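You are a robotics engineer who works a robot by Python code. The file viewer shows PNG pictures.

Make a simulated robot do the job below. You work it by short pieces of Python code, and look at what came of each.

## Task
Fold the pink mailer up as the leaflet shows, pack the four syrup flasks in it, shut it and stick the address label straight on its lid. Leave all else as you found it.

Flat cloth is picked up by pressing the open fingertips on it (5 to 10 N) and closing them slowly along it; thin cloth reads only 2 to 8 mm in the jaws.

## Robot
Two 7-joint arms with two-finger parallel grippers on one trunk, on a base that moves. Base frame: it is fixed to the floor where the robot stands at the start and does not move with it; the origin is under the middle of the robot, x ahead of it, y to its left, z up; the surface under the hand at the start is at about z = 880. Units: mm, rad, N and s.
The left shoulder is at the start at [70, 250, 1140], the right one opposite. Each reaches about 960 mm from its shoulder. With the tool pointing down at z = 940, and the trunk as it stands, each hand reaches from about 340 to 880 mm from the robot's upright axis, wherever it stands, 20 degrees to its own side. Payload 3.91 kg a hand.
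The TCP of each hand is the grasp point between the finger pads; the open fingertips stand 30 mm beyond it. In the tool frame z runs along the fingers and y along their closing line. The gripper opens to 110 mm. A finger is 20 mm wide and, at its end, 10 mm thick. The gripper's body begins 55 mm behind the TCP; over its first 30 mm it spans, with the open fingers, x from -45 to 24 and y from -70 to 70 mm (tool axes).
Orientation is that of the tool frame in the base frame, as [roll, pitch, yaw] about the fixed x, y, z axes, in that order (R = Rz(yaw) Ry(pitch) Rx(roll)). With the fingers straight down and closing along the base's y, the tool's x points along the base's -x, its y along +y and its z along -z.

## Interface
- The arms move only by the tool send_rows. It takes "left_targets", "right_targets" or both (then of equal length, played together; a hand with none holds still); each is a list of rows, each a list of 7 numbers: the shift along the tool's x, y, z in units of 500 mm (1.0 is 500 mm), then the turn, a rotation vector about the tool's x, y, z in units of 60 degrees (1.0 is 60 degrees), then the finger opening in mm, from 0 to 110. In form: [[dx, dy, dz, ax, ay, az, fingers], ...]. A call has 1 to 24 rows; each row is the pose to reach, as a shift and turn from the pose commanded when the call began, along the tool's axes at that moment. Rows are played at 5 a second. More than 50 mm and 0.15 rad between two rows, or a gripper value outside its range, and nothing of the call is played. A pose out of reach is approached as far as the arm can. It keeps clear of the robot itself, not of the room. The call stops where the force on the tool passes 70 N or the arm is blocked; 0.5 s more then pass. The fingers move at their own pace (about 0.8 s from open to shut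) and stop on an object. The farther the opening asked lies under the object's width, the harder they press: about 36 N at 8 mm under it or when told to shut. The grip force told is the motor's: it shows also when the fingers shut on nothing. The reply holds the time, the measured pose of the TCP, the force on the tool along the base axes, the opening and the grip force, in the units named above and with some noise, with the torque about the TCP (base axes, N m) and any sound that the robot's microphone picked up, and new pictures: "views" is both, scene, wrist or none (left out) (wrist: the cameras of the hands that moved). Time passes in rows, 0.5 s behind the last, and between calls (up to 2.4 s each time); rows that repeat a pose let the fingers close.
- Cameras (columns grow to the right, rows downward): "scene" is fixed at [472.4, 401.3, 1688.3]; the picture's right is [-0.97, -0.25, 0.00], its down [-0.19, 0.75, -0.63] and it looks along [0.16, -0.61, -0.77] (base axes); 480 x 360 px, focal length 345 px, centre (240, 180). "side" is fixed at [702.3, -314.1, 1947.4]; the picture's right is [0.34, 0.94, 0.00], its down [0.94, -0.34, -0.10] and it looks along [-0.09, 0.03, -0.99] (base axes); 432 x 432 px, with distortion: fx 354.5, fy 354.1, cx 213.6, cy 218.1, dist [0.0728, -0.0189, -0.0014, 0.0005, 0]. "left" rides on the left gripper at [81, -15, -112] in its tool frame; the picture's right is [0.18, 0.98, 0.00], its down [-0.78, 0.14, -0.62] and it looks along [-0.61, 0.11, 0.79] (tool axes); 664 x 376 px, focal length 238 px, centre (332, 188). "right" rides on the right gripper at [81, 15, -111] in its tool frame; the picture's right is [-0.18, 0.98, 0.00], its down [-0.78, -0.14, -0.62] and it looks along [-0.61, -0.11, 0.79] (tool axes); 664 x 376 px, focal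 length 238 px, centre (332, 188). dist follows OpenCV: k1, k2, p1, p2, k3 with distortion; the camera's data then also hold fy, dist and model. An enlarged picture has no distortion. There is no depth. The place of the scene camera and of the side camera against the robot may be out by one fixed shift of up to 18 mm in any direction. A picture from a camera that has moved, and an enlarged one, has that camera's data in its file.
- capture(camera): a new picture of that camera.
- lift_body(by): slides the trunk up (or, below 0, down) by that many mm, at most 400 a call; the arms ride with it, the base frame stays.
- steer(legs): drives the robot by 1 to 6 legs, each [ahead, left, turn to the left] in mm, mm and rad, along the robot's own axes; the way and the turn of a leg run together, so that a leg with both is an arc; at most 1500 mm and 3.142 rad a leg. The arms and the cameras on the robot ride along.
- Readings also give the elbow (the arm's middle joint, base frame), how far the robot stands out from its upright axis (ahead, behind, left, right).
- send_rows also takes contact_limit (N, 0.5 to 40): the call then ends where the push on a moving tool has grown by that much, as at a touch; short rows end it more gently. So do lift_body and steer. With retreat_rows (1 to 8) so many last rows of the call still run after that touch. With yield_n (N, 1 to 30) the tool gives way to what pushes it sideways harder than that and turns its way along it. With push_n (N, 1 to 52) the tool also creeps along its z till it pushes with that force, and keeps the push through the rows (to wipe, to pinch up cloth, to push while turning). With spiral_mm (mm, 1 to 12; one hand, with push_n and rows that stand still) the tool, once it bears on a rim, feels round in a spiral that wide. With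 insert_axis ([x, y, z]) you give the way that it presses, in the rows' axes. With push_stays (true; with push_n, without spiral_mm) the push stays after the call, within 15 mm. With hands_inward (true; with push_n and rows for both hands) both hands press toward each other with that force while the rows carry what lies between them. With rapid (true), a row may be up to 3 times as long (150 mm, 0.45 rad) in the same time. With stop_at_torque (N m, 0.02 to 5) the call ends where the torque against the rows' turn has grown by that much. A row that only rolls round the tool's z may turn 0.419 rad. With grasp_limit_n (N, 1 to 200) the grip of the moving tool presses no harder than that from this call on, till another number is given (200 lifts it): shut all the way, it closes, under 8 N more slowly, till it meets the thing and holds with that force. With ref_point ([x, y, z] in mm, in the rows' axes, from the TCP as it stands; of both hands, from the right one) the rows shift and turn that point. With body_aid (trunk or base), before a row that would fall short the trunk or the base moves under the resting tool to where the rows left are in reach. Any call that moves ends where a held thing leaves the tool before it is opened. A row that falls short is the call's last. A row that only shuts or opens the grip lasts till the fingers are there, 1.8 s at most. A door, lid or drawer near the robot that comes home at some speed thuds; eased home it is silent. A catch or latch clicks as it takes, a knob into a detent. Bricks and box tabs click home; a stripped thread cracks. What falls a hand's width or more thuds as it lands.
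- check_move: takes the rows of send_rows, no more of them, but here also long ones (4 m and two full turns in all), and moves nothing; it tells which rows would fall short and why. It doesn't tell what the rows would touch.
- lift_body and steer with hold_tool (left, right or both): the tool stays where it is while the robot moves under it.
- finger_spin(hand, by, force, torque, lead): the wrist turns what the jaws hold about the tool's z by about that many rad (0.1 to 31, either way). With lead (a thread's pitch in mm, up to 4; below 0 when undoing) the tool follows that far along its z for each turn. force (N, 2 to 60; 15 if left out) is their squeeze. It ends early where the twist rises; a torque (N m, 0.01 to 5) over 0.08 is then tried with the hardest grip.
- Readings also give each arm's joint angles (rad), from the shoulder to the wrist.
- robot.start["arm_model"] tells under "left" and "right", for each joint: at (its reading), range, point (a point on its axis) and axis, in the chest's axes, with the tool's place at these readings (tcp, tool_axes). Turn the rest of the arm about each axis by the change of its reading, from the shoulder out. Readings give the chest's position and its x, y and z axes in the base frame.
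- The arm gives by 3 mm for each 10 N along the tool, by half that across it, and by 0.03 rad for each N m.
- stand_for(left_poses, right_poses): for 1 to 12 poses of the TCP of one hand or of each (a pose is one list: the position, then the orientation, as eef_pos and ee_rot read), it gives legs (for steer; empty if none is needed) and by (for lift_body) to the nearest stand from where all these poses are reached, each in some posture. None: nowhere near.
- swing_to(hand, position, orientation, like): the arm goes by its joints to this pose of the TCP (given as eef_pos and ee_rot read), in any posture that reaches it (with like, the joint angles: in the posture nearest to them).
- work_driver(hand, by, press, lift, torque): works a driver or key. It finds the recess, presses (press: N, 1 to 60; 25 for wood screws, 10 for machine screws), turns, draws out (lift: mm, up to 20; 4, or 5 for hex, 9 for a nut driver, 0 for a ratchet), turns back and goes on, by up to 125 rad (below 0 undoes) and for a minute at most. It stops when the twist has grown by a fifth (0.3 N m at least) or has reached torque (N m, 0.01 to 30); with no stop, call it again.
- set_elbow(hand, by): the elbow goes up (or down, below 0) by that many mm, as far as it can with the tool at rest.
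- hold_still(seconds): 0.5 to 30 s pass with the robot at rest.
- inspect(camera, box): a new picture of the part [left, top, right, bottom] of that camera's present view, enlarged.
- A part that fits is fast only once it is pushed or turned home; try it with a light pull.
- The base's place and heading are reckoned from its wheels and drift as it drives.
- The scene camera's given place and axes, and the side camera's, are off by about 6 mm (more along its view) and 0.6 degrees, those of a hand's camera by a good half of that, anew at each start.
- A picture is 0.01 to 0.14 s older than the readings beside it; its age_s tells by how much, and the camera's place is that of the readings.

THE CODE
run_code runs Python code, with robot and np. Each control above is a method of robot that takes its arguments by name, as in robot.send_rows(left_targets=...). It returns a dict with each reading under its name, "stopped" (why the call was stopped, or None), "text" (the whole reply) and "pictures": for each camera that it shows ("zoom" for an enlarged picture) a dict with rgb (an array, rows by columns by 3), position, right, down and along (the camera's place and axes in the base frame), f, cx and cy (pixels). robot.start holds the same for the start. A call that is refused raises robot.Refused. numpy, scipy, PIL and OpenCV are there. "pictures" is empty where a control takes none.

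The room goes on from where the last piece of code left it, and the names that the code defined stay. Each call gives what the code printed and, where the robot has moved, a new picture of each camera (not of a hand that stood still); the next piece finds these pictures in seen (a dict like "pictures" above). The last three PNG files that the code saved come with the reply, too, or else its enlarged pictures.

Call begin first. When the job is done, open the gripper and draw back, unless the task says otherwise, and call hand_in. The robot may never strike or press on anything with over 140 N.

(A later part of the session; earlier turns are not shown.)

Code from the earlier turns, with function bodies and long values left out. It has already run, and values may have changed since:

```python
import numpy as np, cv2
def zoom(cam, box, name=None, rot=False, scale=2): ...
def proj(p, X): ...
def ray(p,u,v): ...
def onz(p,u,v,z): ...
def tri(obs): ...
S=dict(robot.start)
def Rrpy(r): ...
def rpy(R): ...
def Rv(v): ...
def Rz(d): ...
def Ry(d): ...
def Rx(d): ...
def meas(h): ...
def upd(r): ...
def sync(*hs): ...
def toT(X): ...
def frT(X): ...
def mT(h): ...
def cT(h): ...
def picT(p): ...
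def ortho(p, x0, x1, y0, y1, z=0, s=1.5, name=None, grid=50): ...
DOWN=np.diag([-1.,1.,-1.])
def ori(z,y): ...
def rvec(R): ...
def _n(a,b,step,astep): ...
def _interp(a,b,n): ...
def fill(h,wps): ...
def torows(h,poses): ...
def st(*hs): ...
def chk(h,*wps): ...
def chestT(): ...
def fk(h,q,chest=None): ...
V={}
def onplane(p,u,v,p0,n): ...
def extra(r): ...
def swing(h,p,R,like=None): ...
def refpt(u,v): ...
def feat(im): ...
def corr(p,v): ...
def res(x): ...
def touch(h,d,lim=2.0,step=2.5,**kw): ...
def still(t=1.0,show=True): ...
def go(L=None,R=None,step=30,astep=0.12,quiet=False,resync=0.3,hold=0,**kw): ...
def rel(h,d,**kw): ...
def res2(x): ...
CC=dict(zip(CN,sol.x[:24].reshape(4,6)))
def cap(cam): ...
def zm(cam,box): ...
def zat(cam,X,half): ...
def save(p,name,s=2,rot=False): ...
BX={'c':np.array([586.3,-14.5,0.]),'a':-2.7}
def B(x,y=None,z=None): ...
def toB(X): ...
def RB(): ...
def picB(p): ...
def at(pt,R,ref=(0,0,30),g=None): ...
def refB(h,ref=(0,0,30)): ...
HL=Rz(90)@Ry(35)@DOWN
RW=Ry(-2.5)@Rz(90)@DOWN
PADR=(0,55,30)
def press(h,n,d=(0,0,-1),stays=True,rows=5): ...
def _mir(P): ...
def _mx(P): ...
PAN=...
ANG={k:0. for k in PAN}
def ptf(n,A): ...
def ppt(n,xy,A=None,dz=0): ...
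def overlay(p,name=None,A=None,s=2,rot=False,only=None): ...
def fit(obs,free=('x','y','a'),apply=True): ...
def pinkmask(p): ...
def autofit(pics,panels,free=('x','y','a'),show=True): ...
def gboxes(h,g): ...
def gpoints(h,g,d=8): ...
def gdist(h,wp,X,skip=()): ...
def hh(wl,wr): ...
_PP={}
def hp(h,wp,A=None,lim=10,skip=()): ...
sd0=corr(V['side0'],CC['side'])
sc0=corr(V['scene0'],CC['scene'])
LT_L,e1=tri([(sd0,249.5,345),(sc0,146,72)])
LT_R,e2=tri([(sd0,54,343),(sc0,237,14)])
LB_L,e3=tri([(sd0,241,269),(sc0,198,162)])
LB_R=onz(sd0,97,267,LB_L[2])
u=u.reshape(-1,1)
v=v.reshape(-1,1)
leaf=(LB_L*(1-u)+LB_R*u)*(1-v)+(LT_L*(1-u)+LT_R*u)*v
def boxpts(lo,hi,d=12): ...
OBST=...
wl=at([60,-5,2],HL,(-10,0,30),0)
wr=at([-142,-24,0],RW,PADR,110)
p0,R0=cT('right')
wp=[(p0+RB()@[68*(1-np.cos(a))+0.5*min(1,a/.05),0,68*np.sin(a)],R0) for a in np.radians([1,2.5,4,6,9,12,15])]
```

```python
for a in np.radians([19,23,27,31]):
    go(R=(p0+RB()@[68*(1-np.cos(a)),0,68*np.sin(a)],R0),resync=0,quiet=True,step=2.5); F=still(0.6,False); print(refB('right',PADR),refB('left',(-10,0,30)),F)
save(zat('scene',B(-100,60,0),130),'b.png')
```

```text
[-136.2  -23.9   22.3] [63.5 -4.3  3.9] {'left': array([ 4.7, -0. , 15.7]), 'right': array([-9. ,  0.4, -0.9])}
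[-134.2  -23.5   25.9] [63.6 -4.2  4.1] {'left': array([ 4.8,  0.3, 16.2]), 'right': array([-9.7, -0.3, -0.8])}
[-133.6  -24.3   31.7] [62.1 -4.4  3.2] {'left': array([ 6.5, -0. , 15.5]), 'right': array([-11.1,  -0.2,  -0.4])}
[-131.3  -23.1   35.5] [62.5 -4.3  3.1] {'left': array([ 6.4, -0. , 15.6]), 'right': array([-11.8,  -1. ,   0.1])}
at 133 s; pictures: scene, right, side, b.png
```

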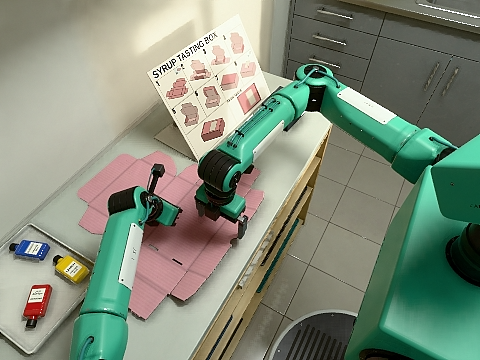

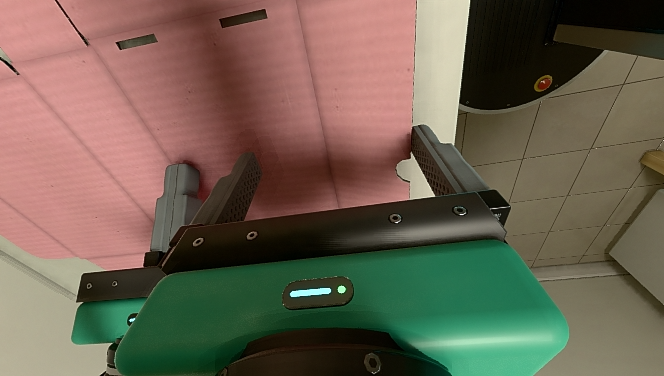

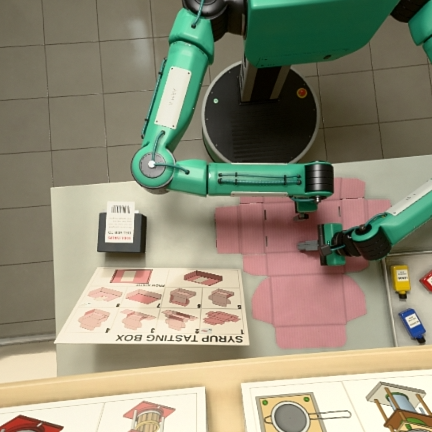

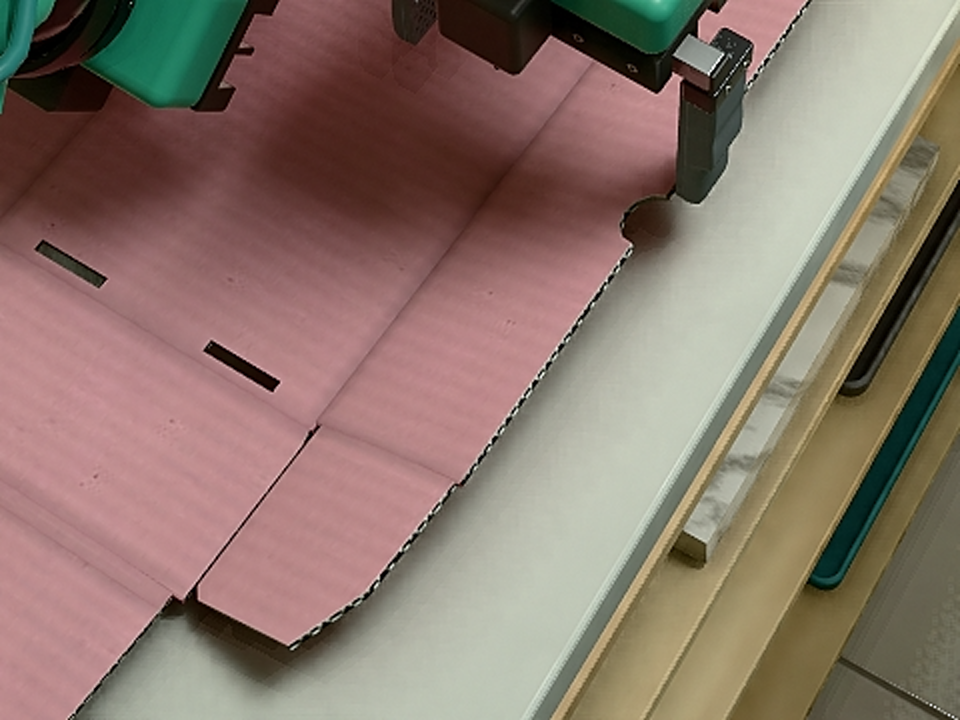

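```python
wl=(*cT('left'),0)
for dx,dz in [(68*(1-np.cos(a)),68*np.sin(a)) for a in np.radians([35,40,45,50])]+[(32,53),(40,54),(48,54)]:
    w=(p0+RB()@[dx,0,dz],R0,110); print(hh(wl,w),end=' ')
    go(R=w,resync=0,quiet=True,step=3); F=still(0.6,False); print(refB('right',PADR),refB('left',(-10,0,30)),F)
save(zat('scene',B(-100,60,0),130),'b.png')
```

```text
(29.8, 'rail', 'F-') [-129.2  -25.2   39.2] [62.5 -4.3  2.8] {'left': array([ 6.8,  0.5, 14.8]), 'right': array([-10.5,  -0.1,   0.3])}
(29.8, 'rail', 'F-') [-123.6  -23.8   43.8] [64.4 -4.3  3.9] {'left': array([ 6.5,  0.8, 14.8]), 'right': array([-8.3, -1.9,  0.3])}
(29.8, 'rail', 'F-') [-118.9  -24.5   48. ] [64.5 -4.3  3.7] {'left': array([ 6.2,  0.8, 14.6]), 'right': array([-6.5, -1.3,  0.3])}
(29.7, 'rail', 'F-') [-114.7  -22.7   52.2] [64.4 -4.4  3.6] {'left': array([ 6.4,  0.1, 14. ]), 'right': array([-5.5, -0.7,  0.3])}
(29.7, 'rail', 'F-') [-107.4  -24.7   55.1] [64.4 -4.4  3.4] {'left': array([ 6.5, -0.4, 15.4]), 'right': array([-7.6, -0.9,  4.2])}
(28.2, 'body', 'nub') [-98.  -22.9  56.3] [64.3 -4.4  3.4] {'left': array([ 6.4, -0.6, 15.2]), 'right': array([-5.4,  0.4,  2.9])}
(21.2, 'cam', 'rail') [-90.  -23.2  55.2] [64.3 -4.4  3.4] {'left': array([ 6.5, -0.8, 14.9]), 'right': array([-4.5,  0.3,  2.3])}
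at 143 s; pictures: scene, right, side, b.png
```

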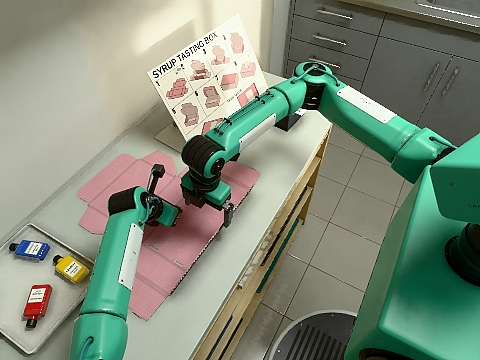

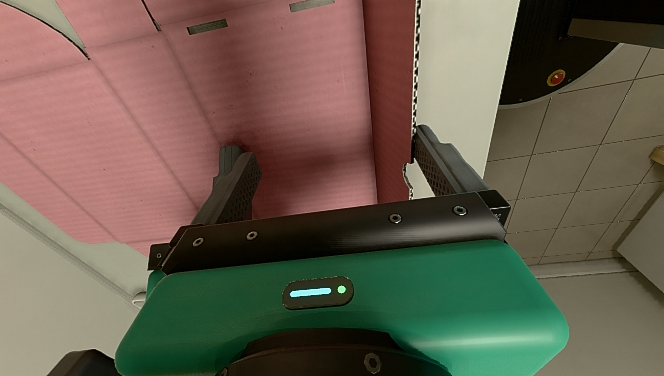

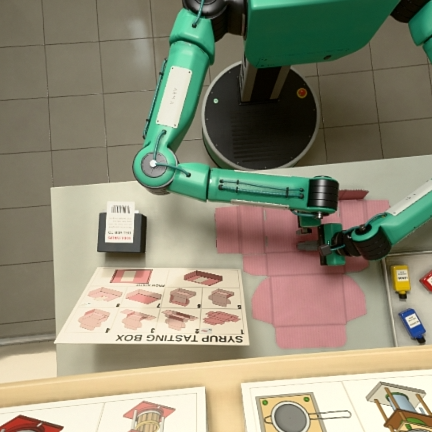

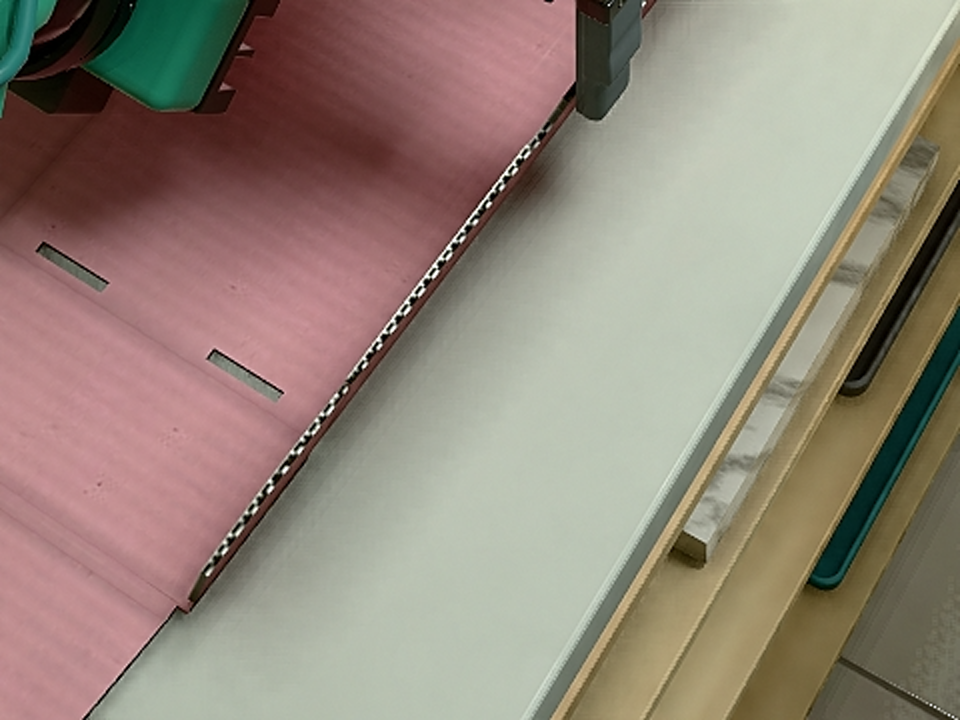

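```python
ANG['F']=70
p=zat('side',B(100,0,0),300)
autofit([p],['base','eKL','eKR','wL','wR','tuck','iL','iR'])
pr=cap('right'); overlay(pr,'a.png',rot=True)
go(R=(p0+RB()@[5,0,58],R0,110),resync=0,step=6); still()
ANG['F']=45
pr2=cap('right'); overlay(pr2,'b.png',rot=True)
ps=zat('scene',B(-60,100,0),130); overlay(ps,'c.png')
```

```text
{'x': 588.97, 'y': -13.78, 'a': -2.56} inliers 0.65
R p=[506.4 -35.5  89.5] z=[0.04, -0.01, -1.0] y=[-1.0, 0.05, -0.04] F=[-0.3  0.6  0. ] M=[-0.02, 0.0, 0.02] w=110.1 gf=0.1 elb=[ 442.5 -399.3  266.8]
   left p [649.5 -11.8  33.6] Fmean [5.56, -0.28, 15.69]
   right p [506.6 -35.3  89.4] Fmean [-0.03, 0.11, -0.14]
at 146 s; pictures: scene, right, side, a.png, b.png, c.png
```

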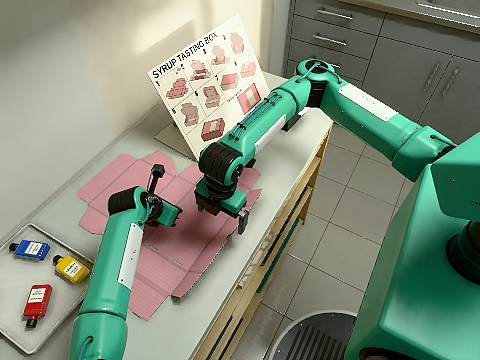

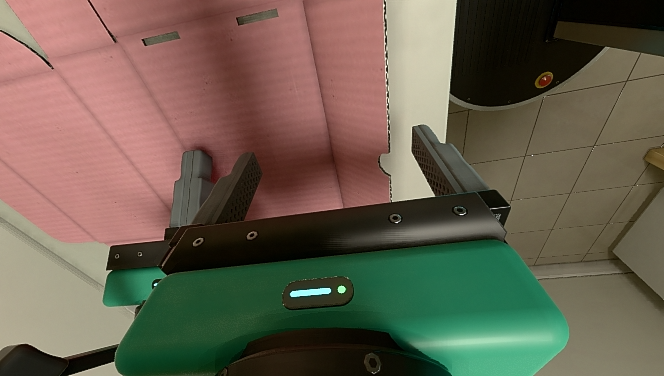

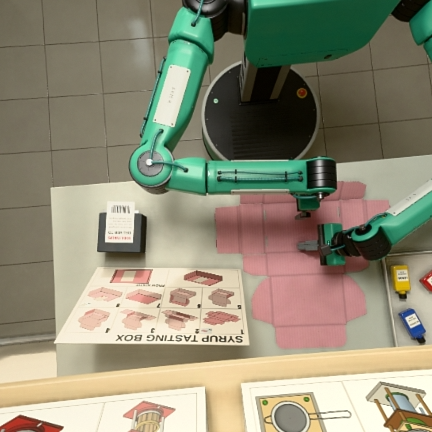

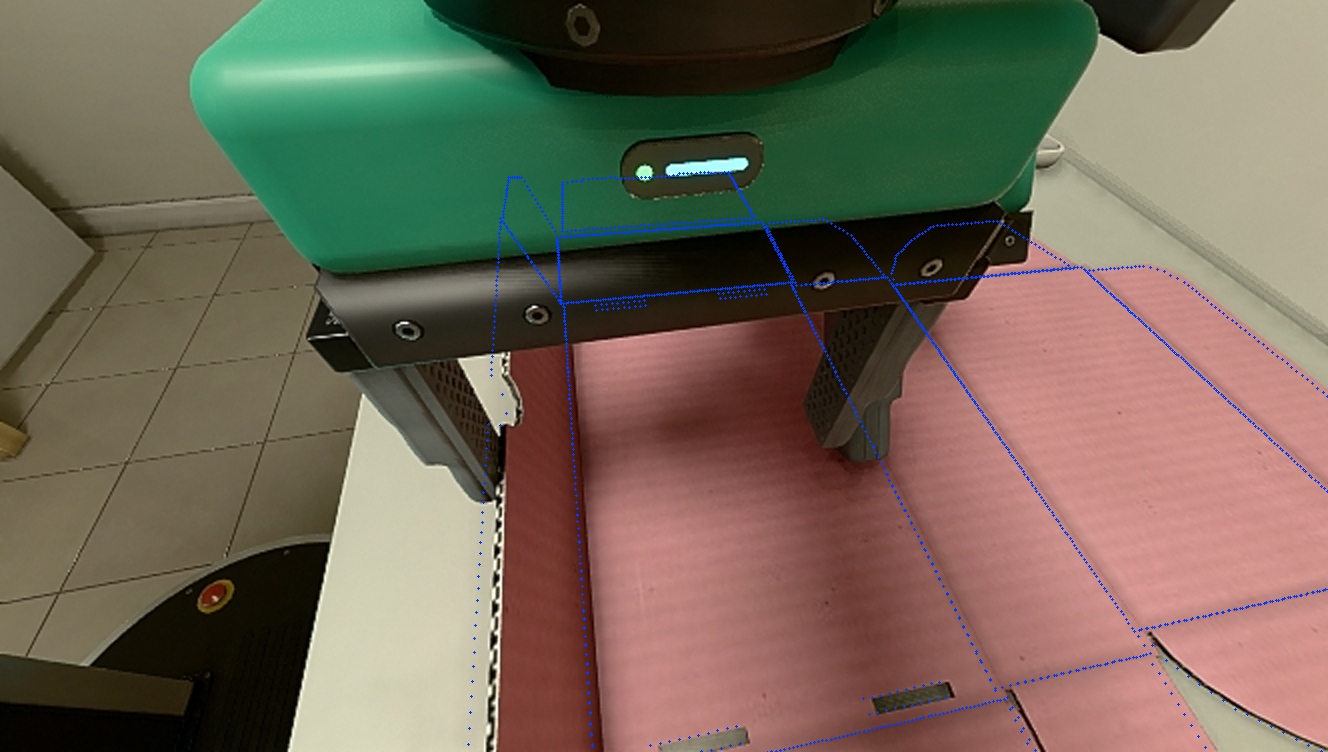

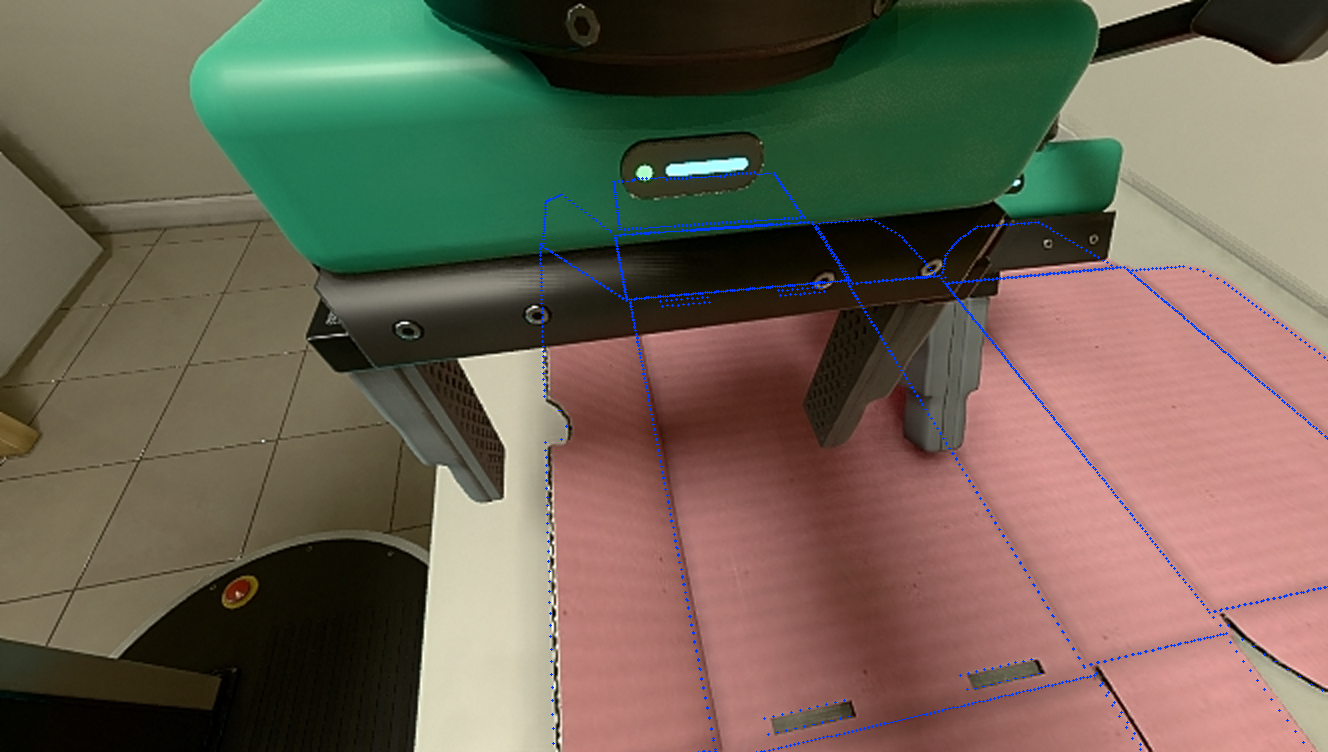

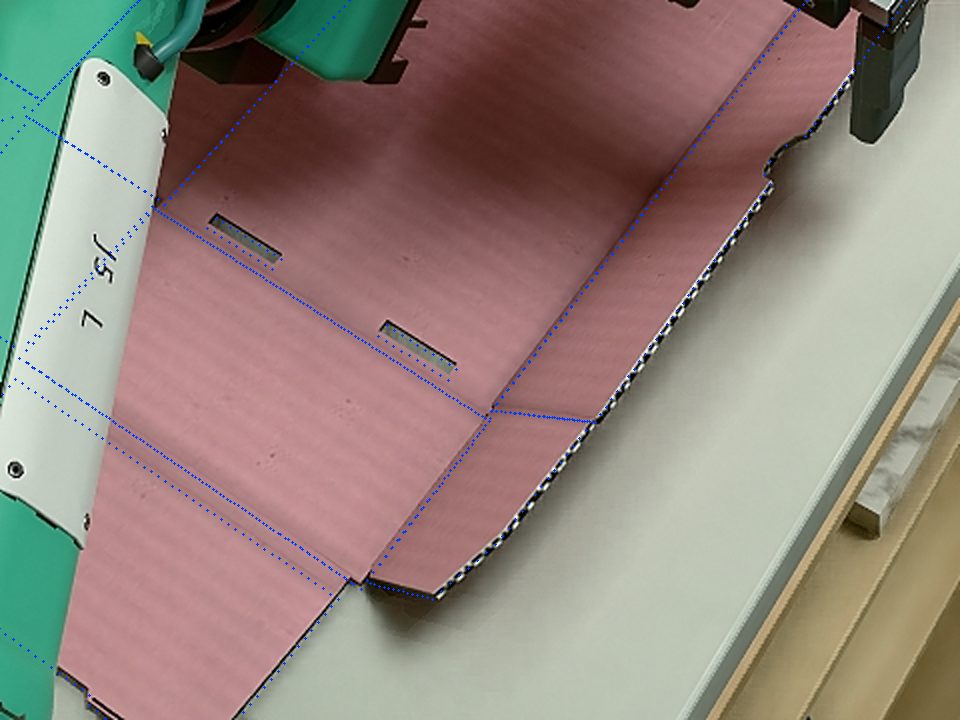

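```python
ZT=1.4; ANG['F']=44
OFF={'left':np.array([0,0,1.0]),'right':np.array([2.,0,0])}
def ath(h,pt,R,ref=(0,0,30),g=None):
    w=at(pt,R,ref,g); return (w[0]+OFF[h],w[1],w[2])
def fwall(a,r,g,y=0,h='right'):
    u=np.array([-np.cos(np.radians(a)),0,np.sin(np.radians(a))])
    return ath(h,np.array([-74.3,y,ZT])+r*u,Ry(a-90)@Rz(90)@DOWN,(0,0,30),g)
rel('left',[0,0,25],resync=0,quiet=True); sync('left')
go(L=([560,260,170],HL,0))
go(R=(cT('right')[0]+[0,0,40],))
chk('right',fwall(44,90,40),fwall(44,35,40))
go(R=[fwall(44,95,40),fwall(44,80,40)],hold=2)
overlay(cap('right'),'a.png',rot=True)
```

```text
L p=[561.3 262.6 170.3] z=[0.0, -0.58, -0.82] y=[-1.0, -0.0, -0.0] F=[-0.3  0.6 -0.4] M=[0.01, -0.01, -0.02] w=0.0 gf=27.8 elb=[270.  596.3 271.2]
R p=[503.7 -33.6 130.8] z=[0.04, -0.01, -1.0] y=[-1.0, 0.04, -0.04] F=[-0.1 -0.1  0.4] M=[0.01, -0.02, -0.02] w=110.1 gf=0.1 elb=[ 439.2 -396.5  291.7]
every row is in reach
R p=[437.6  -8.4  79. ] z=[0.72, -0.03, -0.7] y=[-0.7, 0.03, -0.72] F=[ 0.2 -0.4 -0.1] M=[0.02, 0.01, 0.01] w=40.4 gf=0.1 elb=[ 460.9 -321.5  317.9]
at 154 s; pictures: scene, right, left, side, a.png
```

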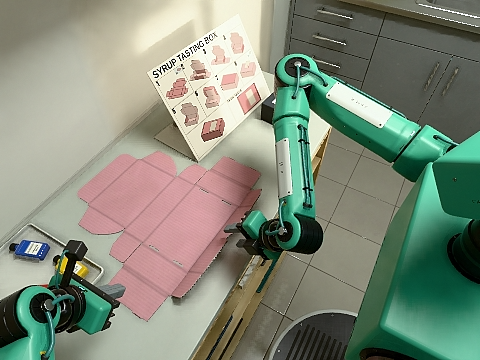

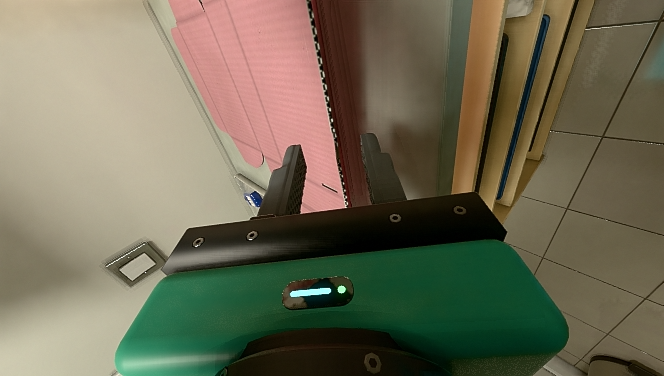

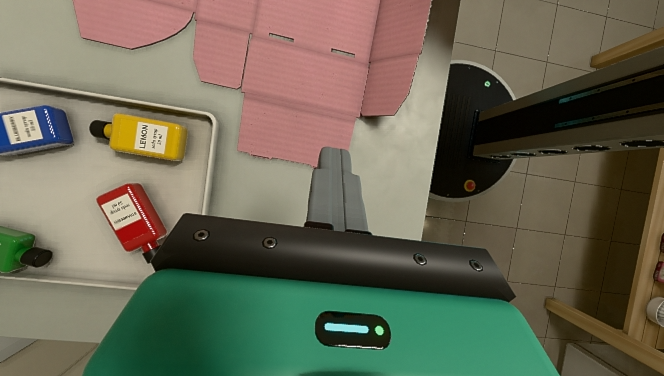

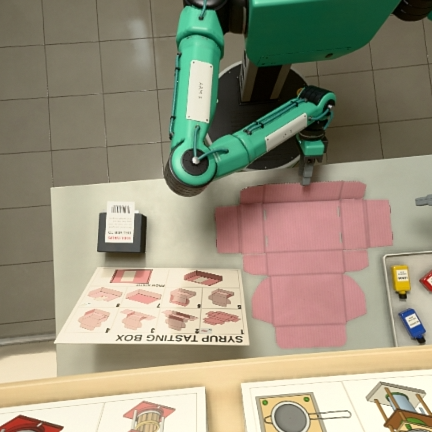

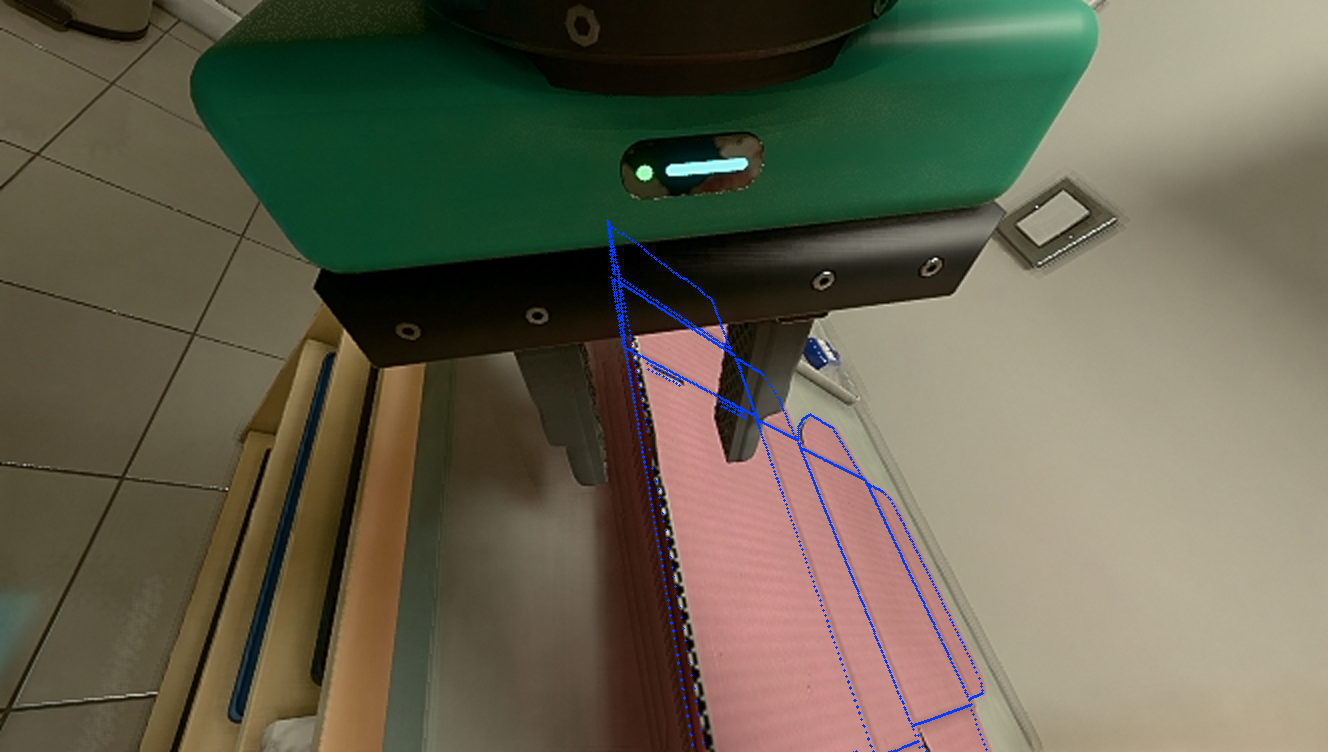

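```python
go(R=fwall(44,33,40),step=12,quiet=True)
go(R=fwall(44,33,0),hold=5,resync=0); still()
go(R=[fwall(a,33,0) for a in range(48,91,3)],resync=0); still()
ANG['F']=90
p=zat('side',B(100,0,0),300)
autofit([p],['base','eKL','eKR','wL','wR','tuck','iL','iR'])
overlay(cap('right'),'a.png',rot=True)
```

```text
R p=[471.3  -8.5  45.4] z=[0.72, -0.04, -0.69] y=[-0.69, 0.03, -0.72] F=[-0.5 -1.4 -0.3] M=[0.01, -0.01, -0.04] w=2.9 gf=35.6 elb=[ 458.9 -326.3  300.9]
   left p [561.2 262.7 170.3] Fmean [0.06, -0.05, 0.06]
   right p [471.3  -8.5  45.3] Fmean [-0.04, -0.3, -0.09]
R p=[516.8 -11.7  65. ] z=[0.01, -0.01, -1.0] y=[-1.0, 0.05, -0.01] F=[-1.   1.   1.8] M=[-0.16, -0.16, 0.05] w=2.9 gf=36.1 elb=[ 449.6 -376.3  287.1]
   left p [561.1 262.6 170.3] Fmean [0.02, -0.24, -0.19]
   right p [517.  -11.4  64.6] Fmean [-0.45, 0.28, 1.37]
{'x': 590.51, 'y': -12.97, 'a': -2.6} inliers 0.87
at 163 s; pictures: scene, right, side, a.png
```

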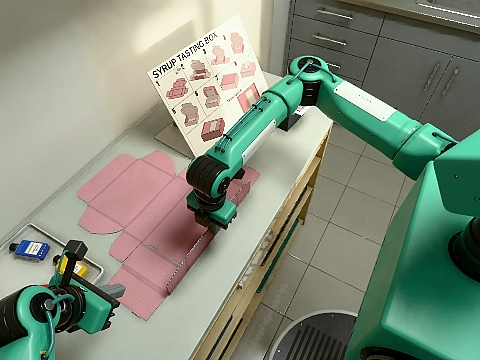

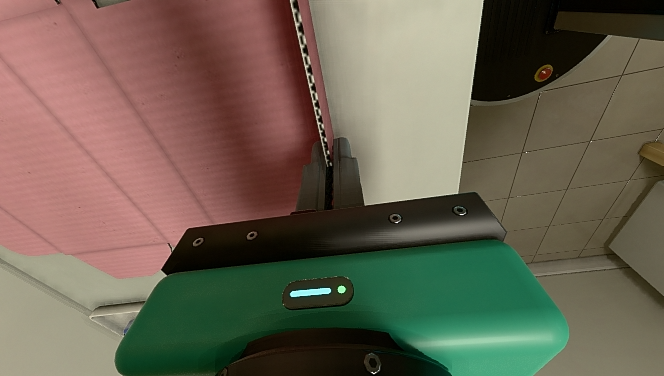

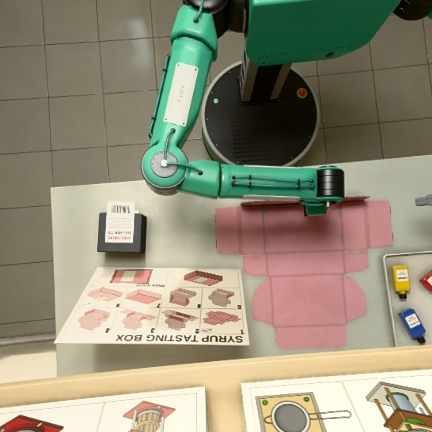

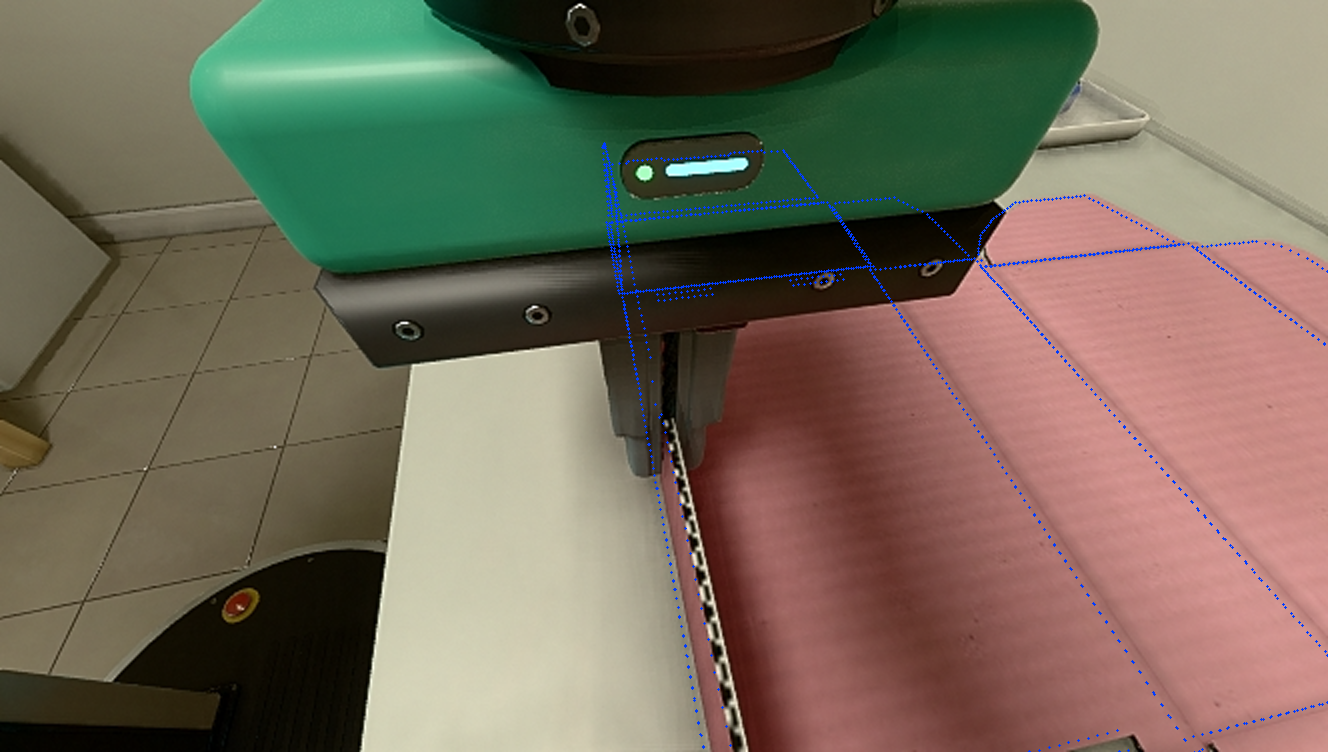

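```python
OFF['right']=np.array([1.,0,0])
p,R=cT('right'); pb=toB(p); Rb=RB().T@R
BX['c']=np.array([505.,-5,0]); BX['a']=0.
go(R=(B(pb),RB()@Rb),step=10,resync=0); still()
hinge=B(-74.3,0,ZT)+OFF['right']
def about(h,c,axis,degs,g=None):
    p,R=cT(h); a=np.asarray(axis,float); out=[]
    for d in degs:
        Q=Rv(a*np.radians(d)); out.append((c+Q@(p-c),Q@R,g))
    return out
go(R=about('right',hinge,[0,1,0],np.linspace(4,28,7)),resync=0); still()
p=zat('side',B(100,0,0),300)
autofit([p],['base','eKL','eKR','wL','wR','tuck','iL','iR'])
go(R=about('right',hinge,[0,1,0],np.linspace(-4,-28,7)),resync=0); still()
go(R=(None,None,40),hold=3,resync=0)
ANG['F']=90
overlay(cap('right'),'a.png',rot=True)
```

```text
R p=[431.7  -6.6  63. ] z=[0.01, -0.0, -1.0] y=[-1.0, 0.0, -0.01] F=[0.9 0.9 5. ] M=[-0.07, -0.24, -0.03] w=2.9 gf=36.1 elb=[ 451.4 -374.8  291.1]
   left p [561.2 262.7 170.3] Fmean [0.02, -0.0, -0.09]
   right p [431.7  -6.6  63. ] Fmean [1.5, 0.12, 4.49]
R p=[461.7  -6.3  56.3] z=[-0.47, -0.0, -0.88] y=[-0.88, -0.0, 0.47] F=[-0.5 -1.1  2.3] M=[-0.09, -0.14, 0.0] w=2.9 gf=36.0 elb=[ 453.3 -363.3  241.8]
   left p [561.2 262.7 170.3] Fmean [0.02, 0.25, 0.08]
   right p [461.3  -6.1  56.4] Fmean [0.57, -1.09, 2.14]
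{'x': 504.69, 'y': -4.32, 'a': -0.01} inliers 0.69
R p=[431.6  -5.1  63.8] z=[0.01, 0.0, -1.0] y=[-1.0, -0.0, -0.01] F=[ 0.7 -1.2  2.8] M=[0.0, -0.12, 0.01] w=2.9 gf=35.8 elb=[ 450.8 -374.1  292.1]
   left p [561.2 262.7 170.3] Fmean [0.07, -0.12, -0.02]
   right p [431.5  -5.   63.8] Fmean [1.2, -0.32, 2.55]
R p=[431.4  -6.1  63.5] z=[0.0, -0.0, -1.0] y=[-1.0, 0.0, -0.0] F=[ 0.2 -0.8  0.5] M=[-0.01, 0.02, 0.02] w=39.7 gf=0.0 elb=[ 449.8 -374.8  292.5]
at 173 s; pictures: scene, right, side, a.png
```

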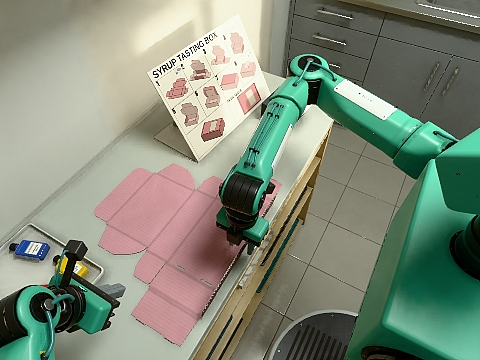

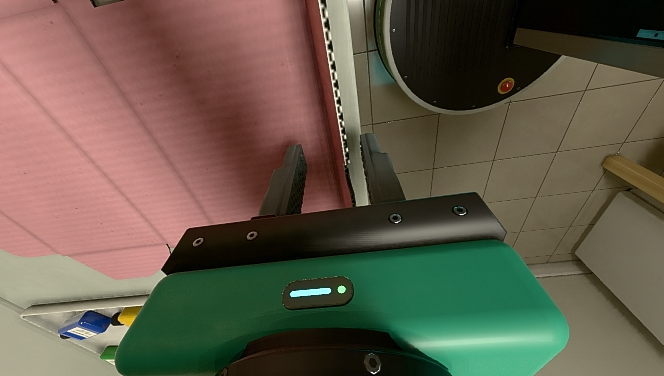

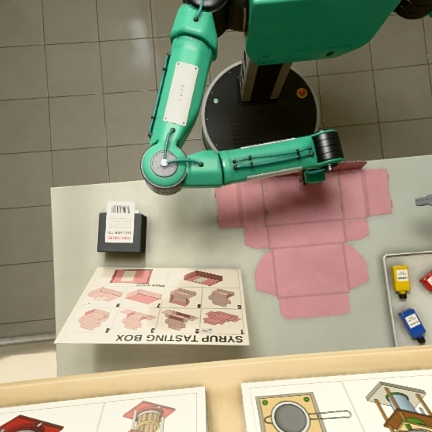

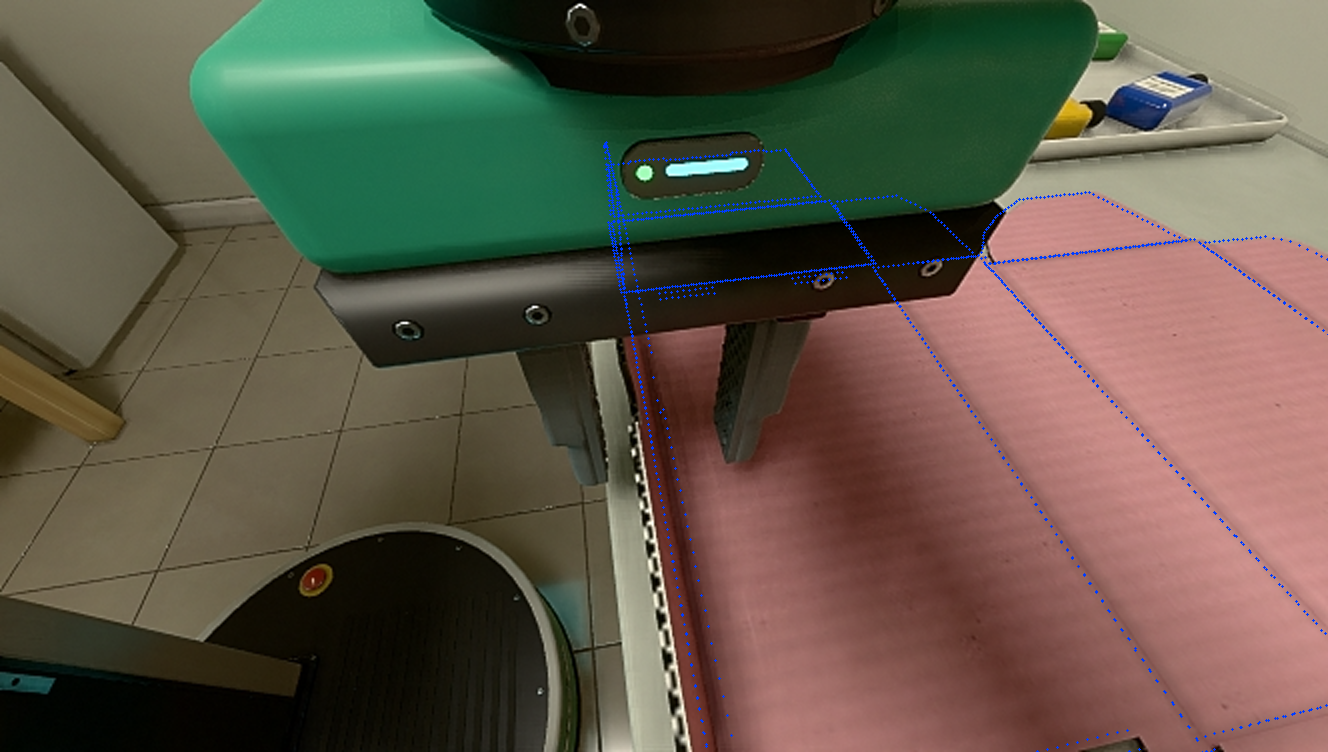

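```python
def edge_angle(p,u,v,n,xy1,xy2,rot=False,s=2,rng=60):
    """angle of crease n for which the edge xy1-xy2 of a panel passes through pixel (u,v)"""
    H,W=p['rgb'].shape[:2]
    if rot: u,v=W*s-u,H*s-v
    n,pn=(n,n) if isinstance(n,str) else n
    o,d=ray(p,u/s,v/s); best=[]
    for a in np.arange(ANG[n]-rng,ANG[n]+rng,.25):
        A=dict(ANG); A[n]=a; P=B(ppt(pn,[xy1,xy2],A)); m=np.cross(P[1]-P[0],d); best.append((abs((o-P[0])@m)/np.linalg.norm(m),a))
    return min(best)[1]
pr=cap('right'); print(edge_angle(pr,668,660,'F',(-142.6,0),(-142.6,50),rot=True))
go(R=fwall(82,33,40),resync=0,quiet=True)
go(R=fwall(82,33,0),hold=5,resync=0,quiet=True)
go(R=[fwall(a,33,0) for a in np.linspace(86,130,12)],resync=0); still()
go(R=[fwall(a,33,0) for a in np.linspace(126,90,9)],resync=0); still()
go(R=(None,None,40),hold=3,resync=0)
p=zat('side',B(100,0,0),300)
autofit([p],['base','eKL','eKR','wL','wR','tuck','iL','iR'])
pr=cap('right'); overlay(pr,'a.png',rot=True)
```

```text
81.75
R p=[471.9  -3.8  49.5] z=[-0.64, 0.0, -0.77] y=[-0.77, 0.0, 0.64] F=[ 0.1 -0.6  2.1] M=[0.06, -0.16, -0.03] w=2.6 gf=36.8 elb=[ 454.5 -348.1  223.9]
   left p [561.2 262.7 170.3] Fmean [-0.19, -0.07, 0.01]
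   right p [471.8  -3.5  49.5] Fmean [0.34, -0.57, 1.39]
R p=[431.8  -1.6  63.1] z=[0.01, -0.0, -1.0] y=[-1.0, 0.0, -0.01] F=[-0.1  0.2  0.2] M=[0.09, -0.03, -0.02] w=2.6 gf=36.3 elb=[ 448.9 -375.2  288.3]
   left p [561.2 262.7 170.3] Fmean [-0.07, -0.01, -0.25]
   right p [432.1  -4.8  64.2] Fmean [-0.01, 0.1, -0.19]
R p=[432.3  -4.3  64.5] z=[0.0, -0.0, -1.0] y=[-1.0, 0.0, -0.0] F=[-0.2  0.1  0.9] M=[0.0, -0.01, -0.01] w=39.6 gf=0.0 elb=[ 450.5 -375.1  288.2]
{'x': 503.74, 'y': -4.82, 'a': -0.14} inliers 0.79
at 184 s; pictures: scene, side, a.png
```

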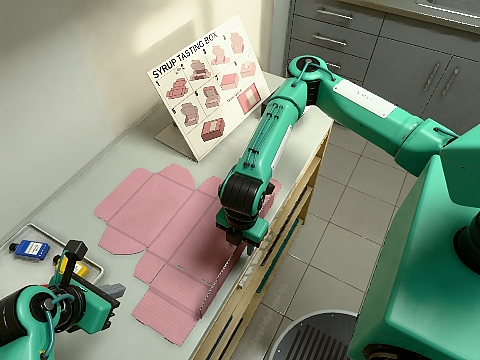

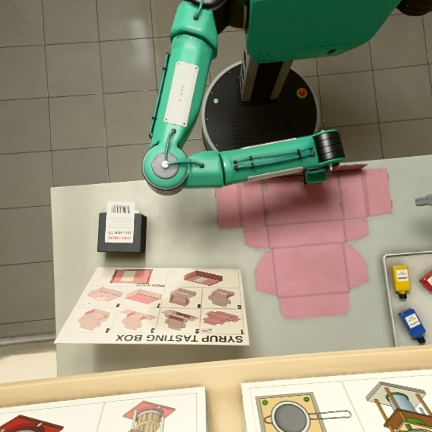

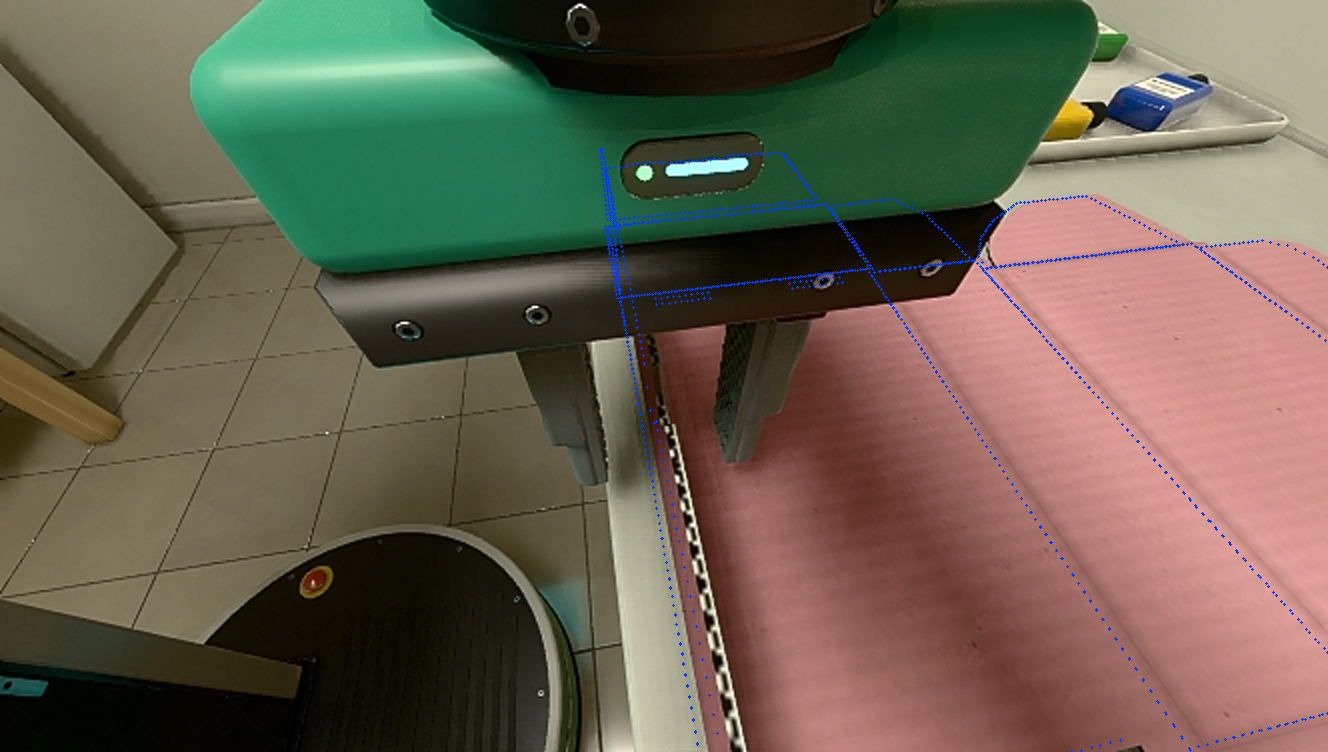

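```python
go(R=[fwall(90,100,40),([480,-120,200],Rz(90)@DOWN,110)],L=([500,240,200],Rz(10)@Ry(-20)@DOWN,110))
r=upd(robot.steer(legs=[[75,0,0]])); extra(r); sync(); print(S['robot x, y, heading'],S['stands out'])
HB=Ry(-20)@DOWN
wl=ath('left',[35,0,3],HB,(10,0,30),100)
RK=Ry(2.5)@Rz(90)@DOWN; PADF=(0,-55,30)
wr=ath('right',[358,-20,0],RK,PADF,110)
print(hp('left',wl),hp('right',wr),hh(wl,wr))
chk('left',ath('left',[35,0,100],HB,(10,0,30),100),wl)
chk('right',ath('right',[358,-20,100],RK,PADF,110),wr)
for K,l in[(28,24),(45,20),(60,20),(75,15)]:
    A=dict(ANG,K=K,lid=l); e=ppt('tuck',[265,-20],A); w=ath('right',e,Ry(90-K-l)@Rz(90)@DOWN,(0,0,30),3)
    print(K,l,e,hh(wl,w),hp('left',wl,A)); chk('right',w)
```

```text
L p=[500.7 240.2 200.6] z=[0.33, 0.06, -0.94] y=[-0.17, 0.98, 0.0] F=[-0.8 -0.   0.3] M=[0.03, 0.01, 0.02] w=110.1 gf=0.1 elb=[304.9 572.6 332.8]
R p=[ 481.2 -122.9  198.5] z=[0.0, -0.0, -1.0] y=[-1.0, 0.0, -0.0] F=[ 0.2 -0.3 -0.2] M=[0.01, -0.02, -0.02] w=109.5 gf=0.1 elb=[ 390.6 -479.5  348.4]
[214.2, 96.2, -0.261] [553.0, 290.0, 644.0, 549.0]
{'base': (2.9, 'f+'), 'table': (4.0, 'f+')} {'lid': (3.5, 'f+'), 'tuck': (8.6, 'f-'), 'table': (-0.4, 'f-')} (182.5, 'nub', 'rail')
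every row is in reach
every row is in reach
28 24 [210.  -20.  129.9] (149.0, 'nub', 'f+') {'base': (2.9, 'f+'), 'table': (4.0, 'f+')}
every row is in reach
45 20 [174.3 -20.  160.6] (122.3, 'nub', 'f+') {'base': (2.9, 'f+'), 'table': (4.0, 'f+')}
every row is in reach
60 20 [129.7 -20.  181.1] (70.4, 'wrist', 'rail') {'base': (2.9, 'f+'), 'table': (4.0, 'f+')}
every row is in reach
75 15 [ 92.  -20.  189.8] (19.3, 'wrist', 'rail') {'base': (2.9, 'f+'), 'table': (4.0, 'f+')}
every row is in reach
at 190 s; pictures: scene, right, left, side
```

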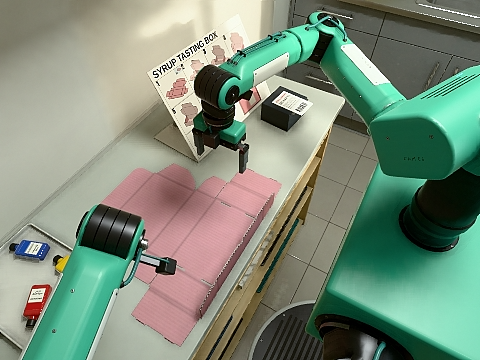

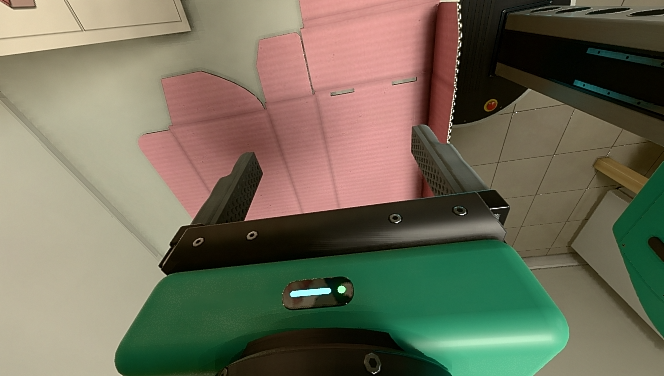

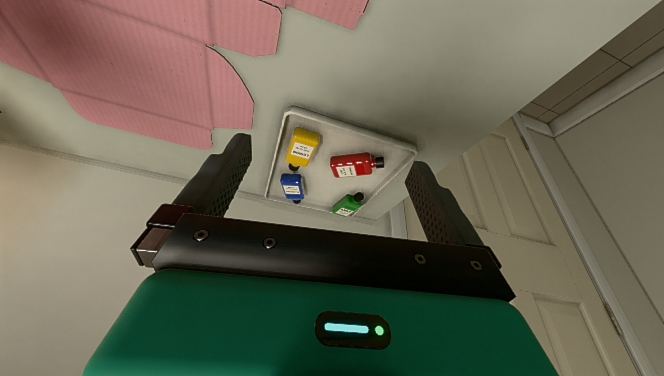

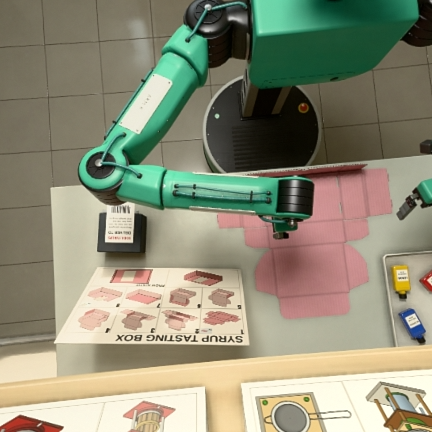

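```python
go(R=[ath('right',[358,-10,110],RK,PADF,110),ath('right',[358,-10,12],RK,PADF,110)])
go(L=[ath('left',[35,60,150],HB,(10,0,30),100),ath('left',[35,0,100],HB,(10,0,30),100),ath('left',[35,0,12],HB,(10,0,30),100)])
touch('left',[0,0,-16],quiet=True); print(refB('left',(10,0,30)))
touch('right',[0,0,-18],lim=1.5,quiet=True); print(refB('right',PADF))
press('left',15)
rel('right',[0,0,0.3],resync=0,quiet=True)
for i in range(9):
    rel('right',RB()@[-1.5,0,0],resync=0,quiet=True,step=1); F=still(0.6,False); print(refB('right',PADF),F)
    if F['right'][0]>2.5: break
overlay(cap('right'),'a.png',rot=True)
```

```text
R p=[810.1 -15.2  45.6] z=[-0.04, -0.01, -1.0] y=[-1.0, -0.0, 0.04] F=[ 0.8  0.2 -0.6] M=[0.01, 0.02, 0.0] w=109.5 gf=0.1 elb=[ 543.8 -267.9  267.2]
L p=[537.7  -2.6  45.7] z=[0.35, -0.0, -0.94] y=[0.01, 1.0, 0.0] F=[-0.1  0.2 -0.5] M=[0.02, -0.01, 0.02] w=100.0 gf=0.1 elb=[529.5 358.2 274.7]
   > stopped in row 7 (left hand): the force on the tool changed by as much as was asked; the commanded pose now lies on the row's line, as far along as the tool got
[36.5  1.2  2.2]
   > stopped in row 7 (right hand): the force on the tool changed by as much as was asked; the commanded pose now lies on the row's line, as far along as the tool got
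[361.  -10.    0.3]
L p=[539.1  -3.9  33.4] z=[0.35, -0.0, -0.94] y=[0.0, 1.0, 0.0] F=[ 0.7 -0.6 14.9] M=[0.01, -0.04, -0.05] w=100.0 gf=0.1 elb=[529.5 357.9 266. ]
[358.3  -9.8   0.4] {'left': array([ 1.4, -0.3, 14.2]), 'right': array([-0.2,  0.1,  0.1])}
[356.6 -10.5   1.1] {'left': array([ 0.9, -0.1, 13.7]), 'right': array([0.1, 0.1, 0.1])}
[354.7  -9.2   1.7] {'left': array([ 1.2, -0.3, 13.8]), 'right': array([-0.1, -0. , -0. ])}
[353.8  -8.7   1.5] {'left': array([ 1. ,  0.1, 13.9]), 'right': array([-0.2,  0.1,  0.3])}
[351.4  -9.6   0.5] {'left': array([ 1.5, -0. , 13.6]), 'right': array([-0.3, -0. ,  0.3])}
[351.4 -10.1   1.4] {'left': array([ 1.4, -0.1, 13.7]), 'right': array([ 0.1, -0. ,  0.2])}
[350.8  -9.5   1.1] {'left': array([ 0.9,  0. , 13.8]), 'right': array([2.3, 0.4, 0.1])}
[350.4  -9.2   1.5] {'left': array([-0. , -0. , 14.2]), 'right': array([ 5.1, -0.9, -0.1])}
at 214 s; pictures: scene, right, left, side, a.png
```

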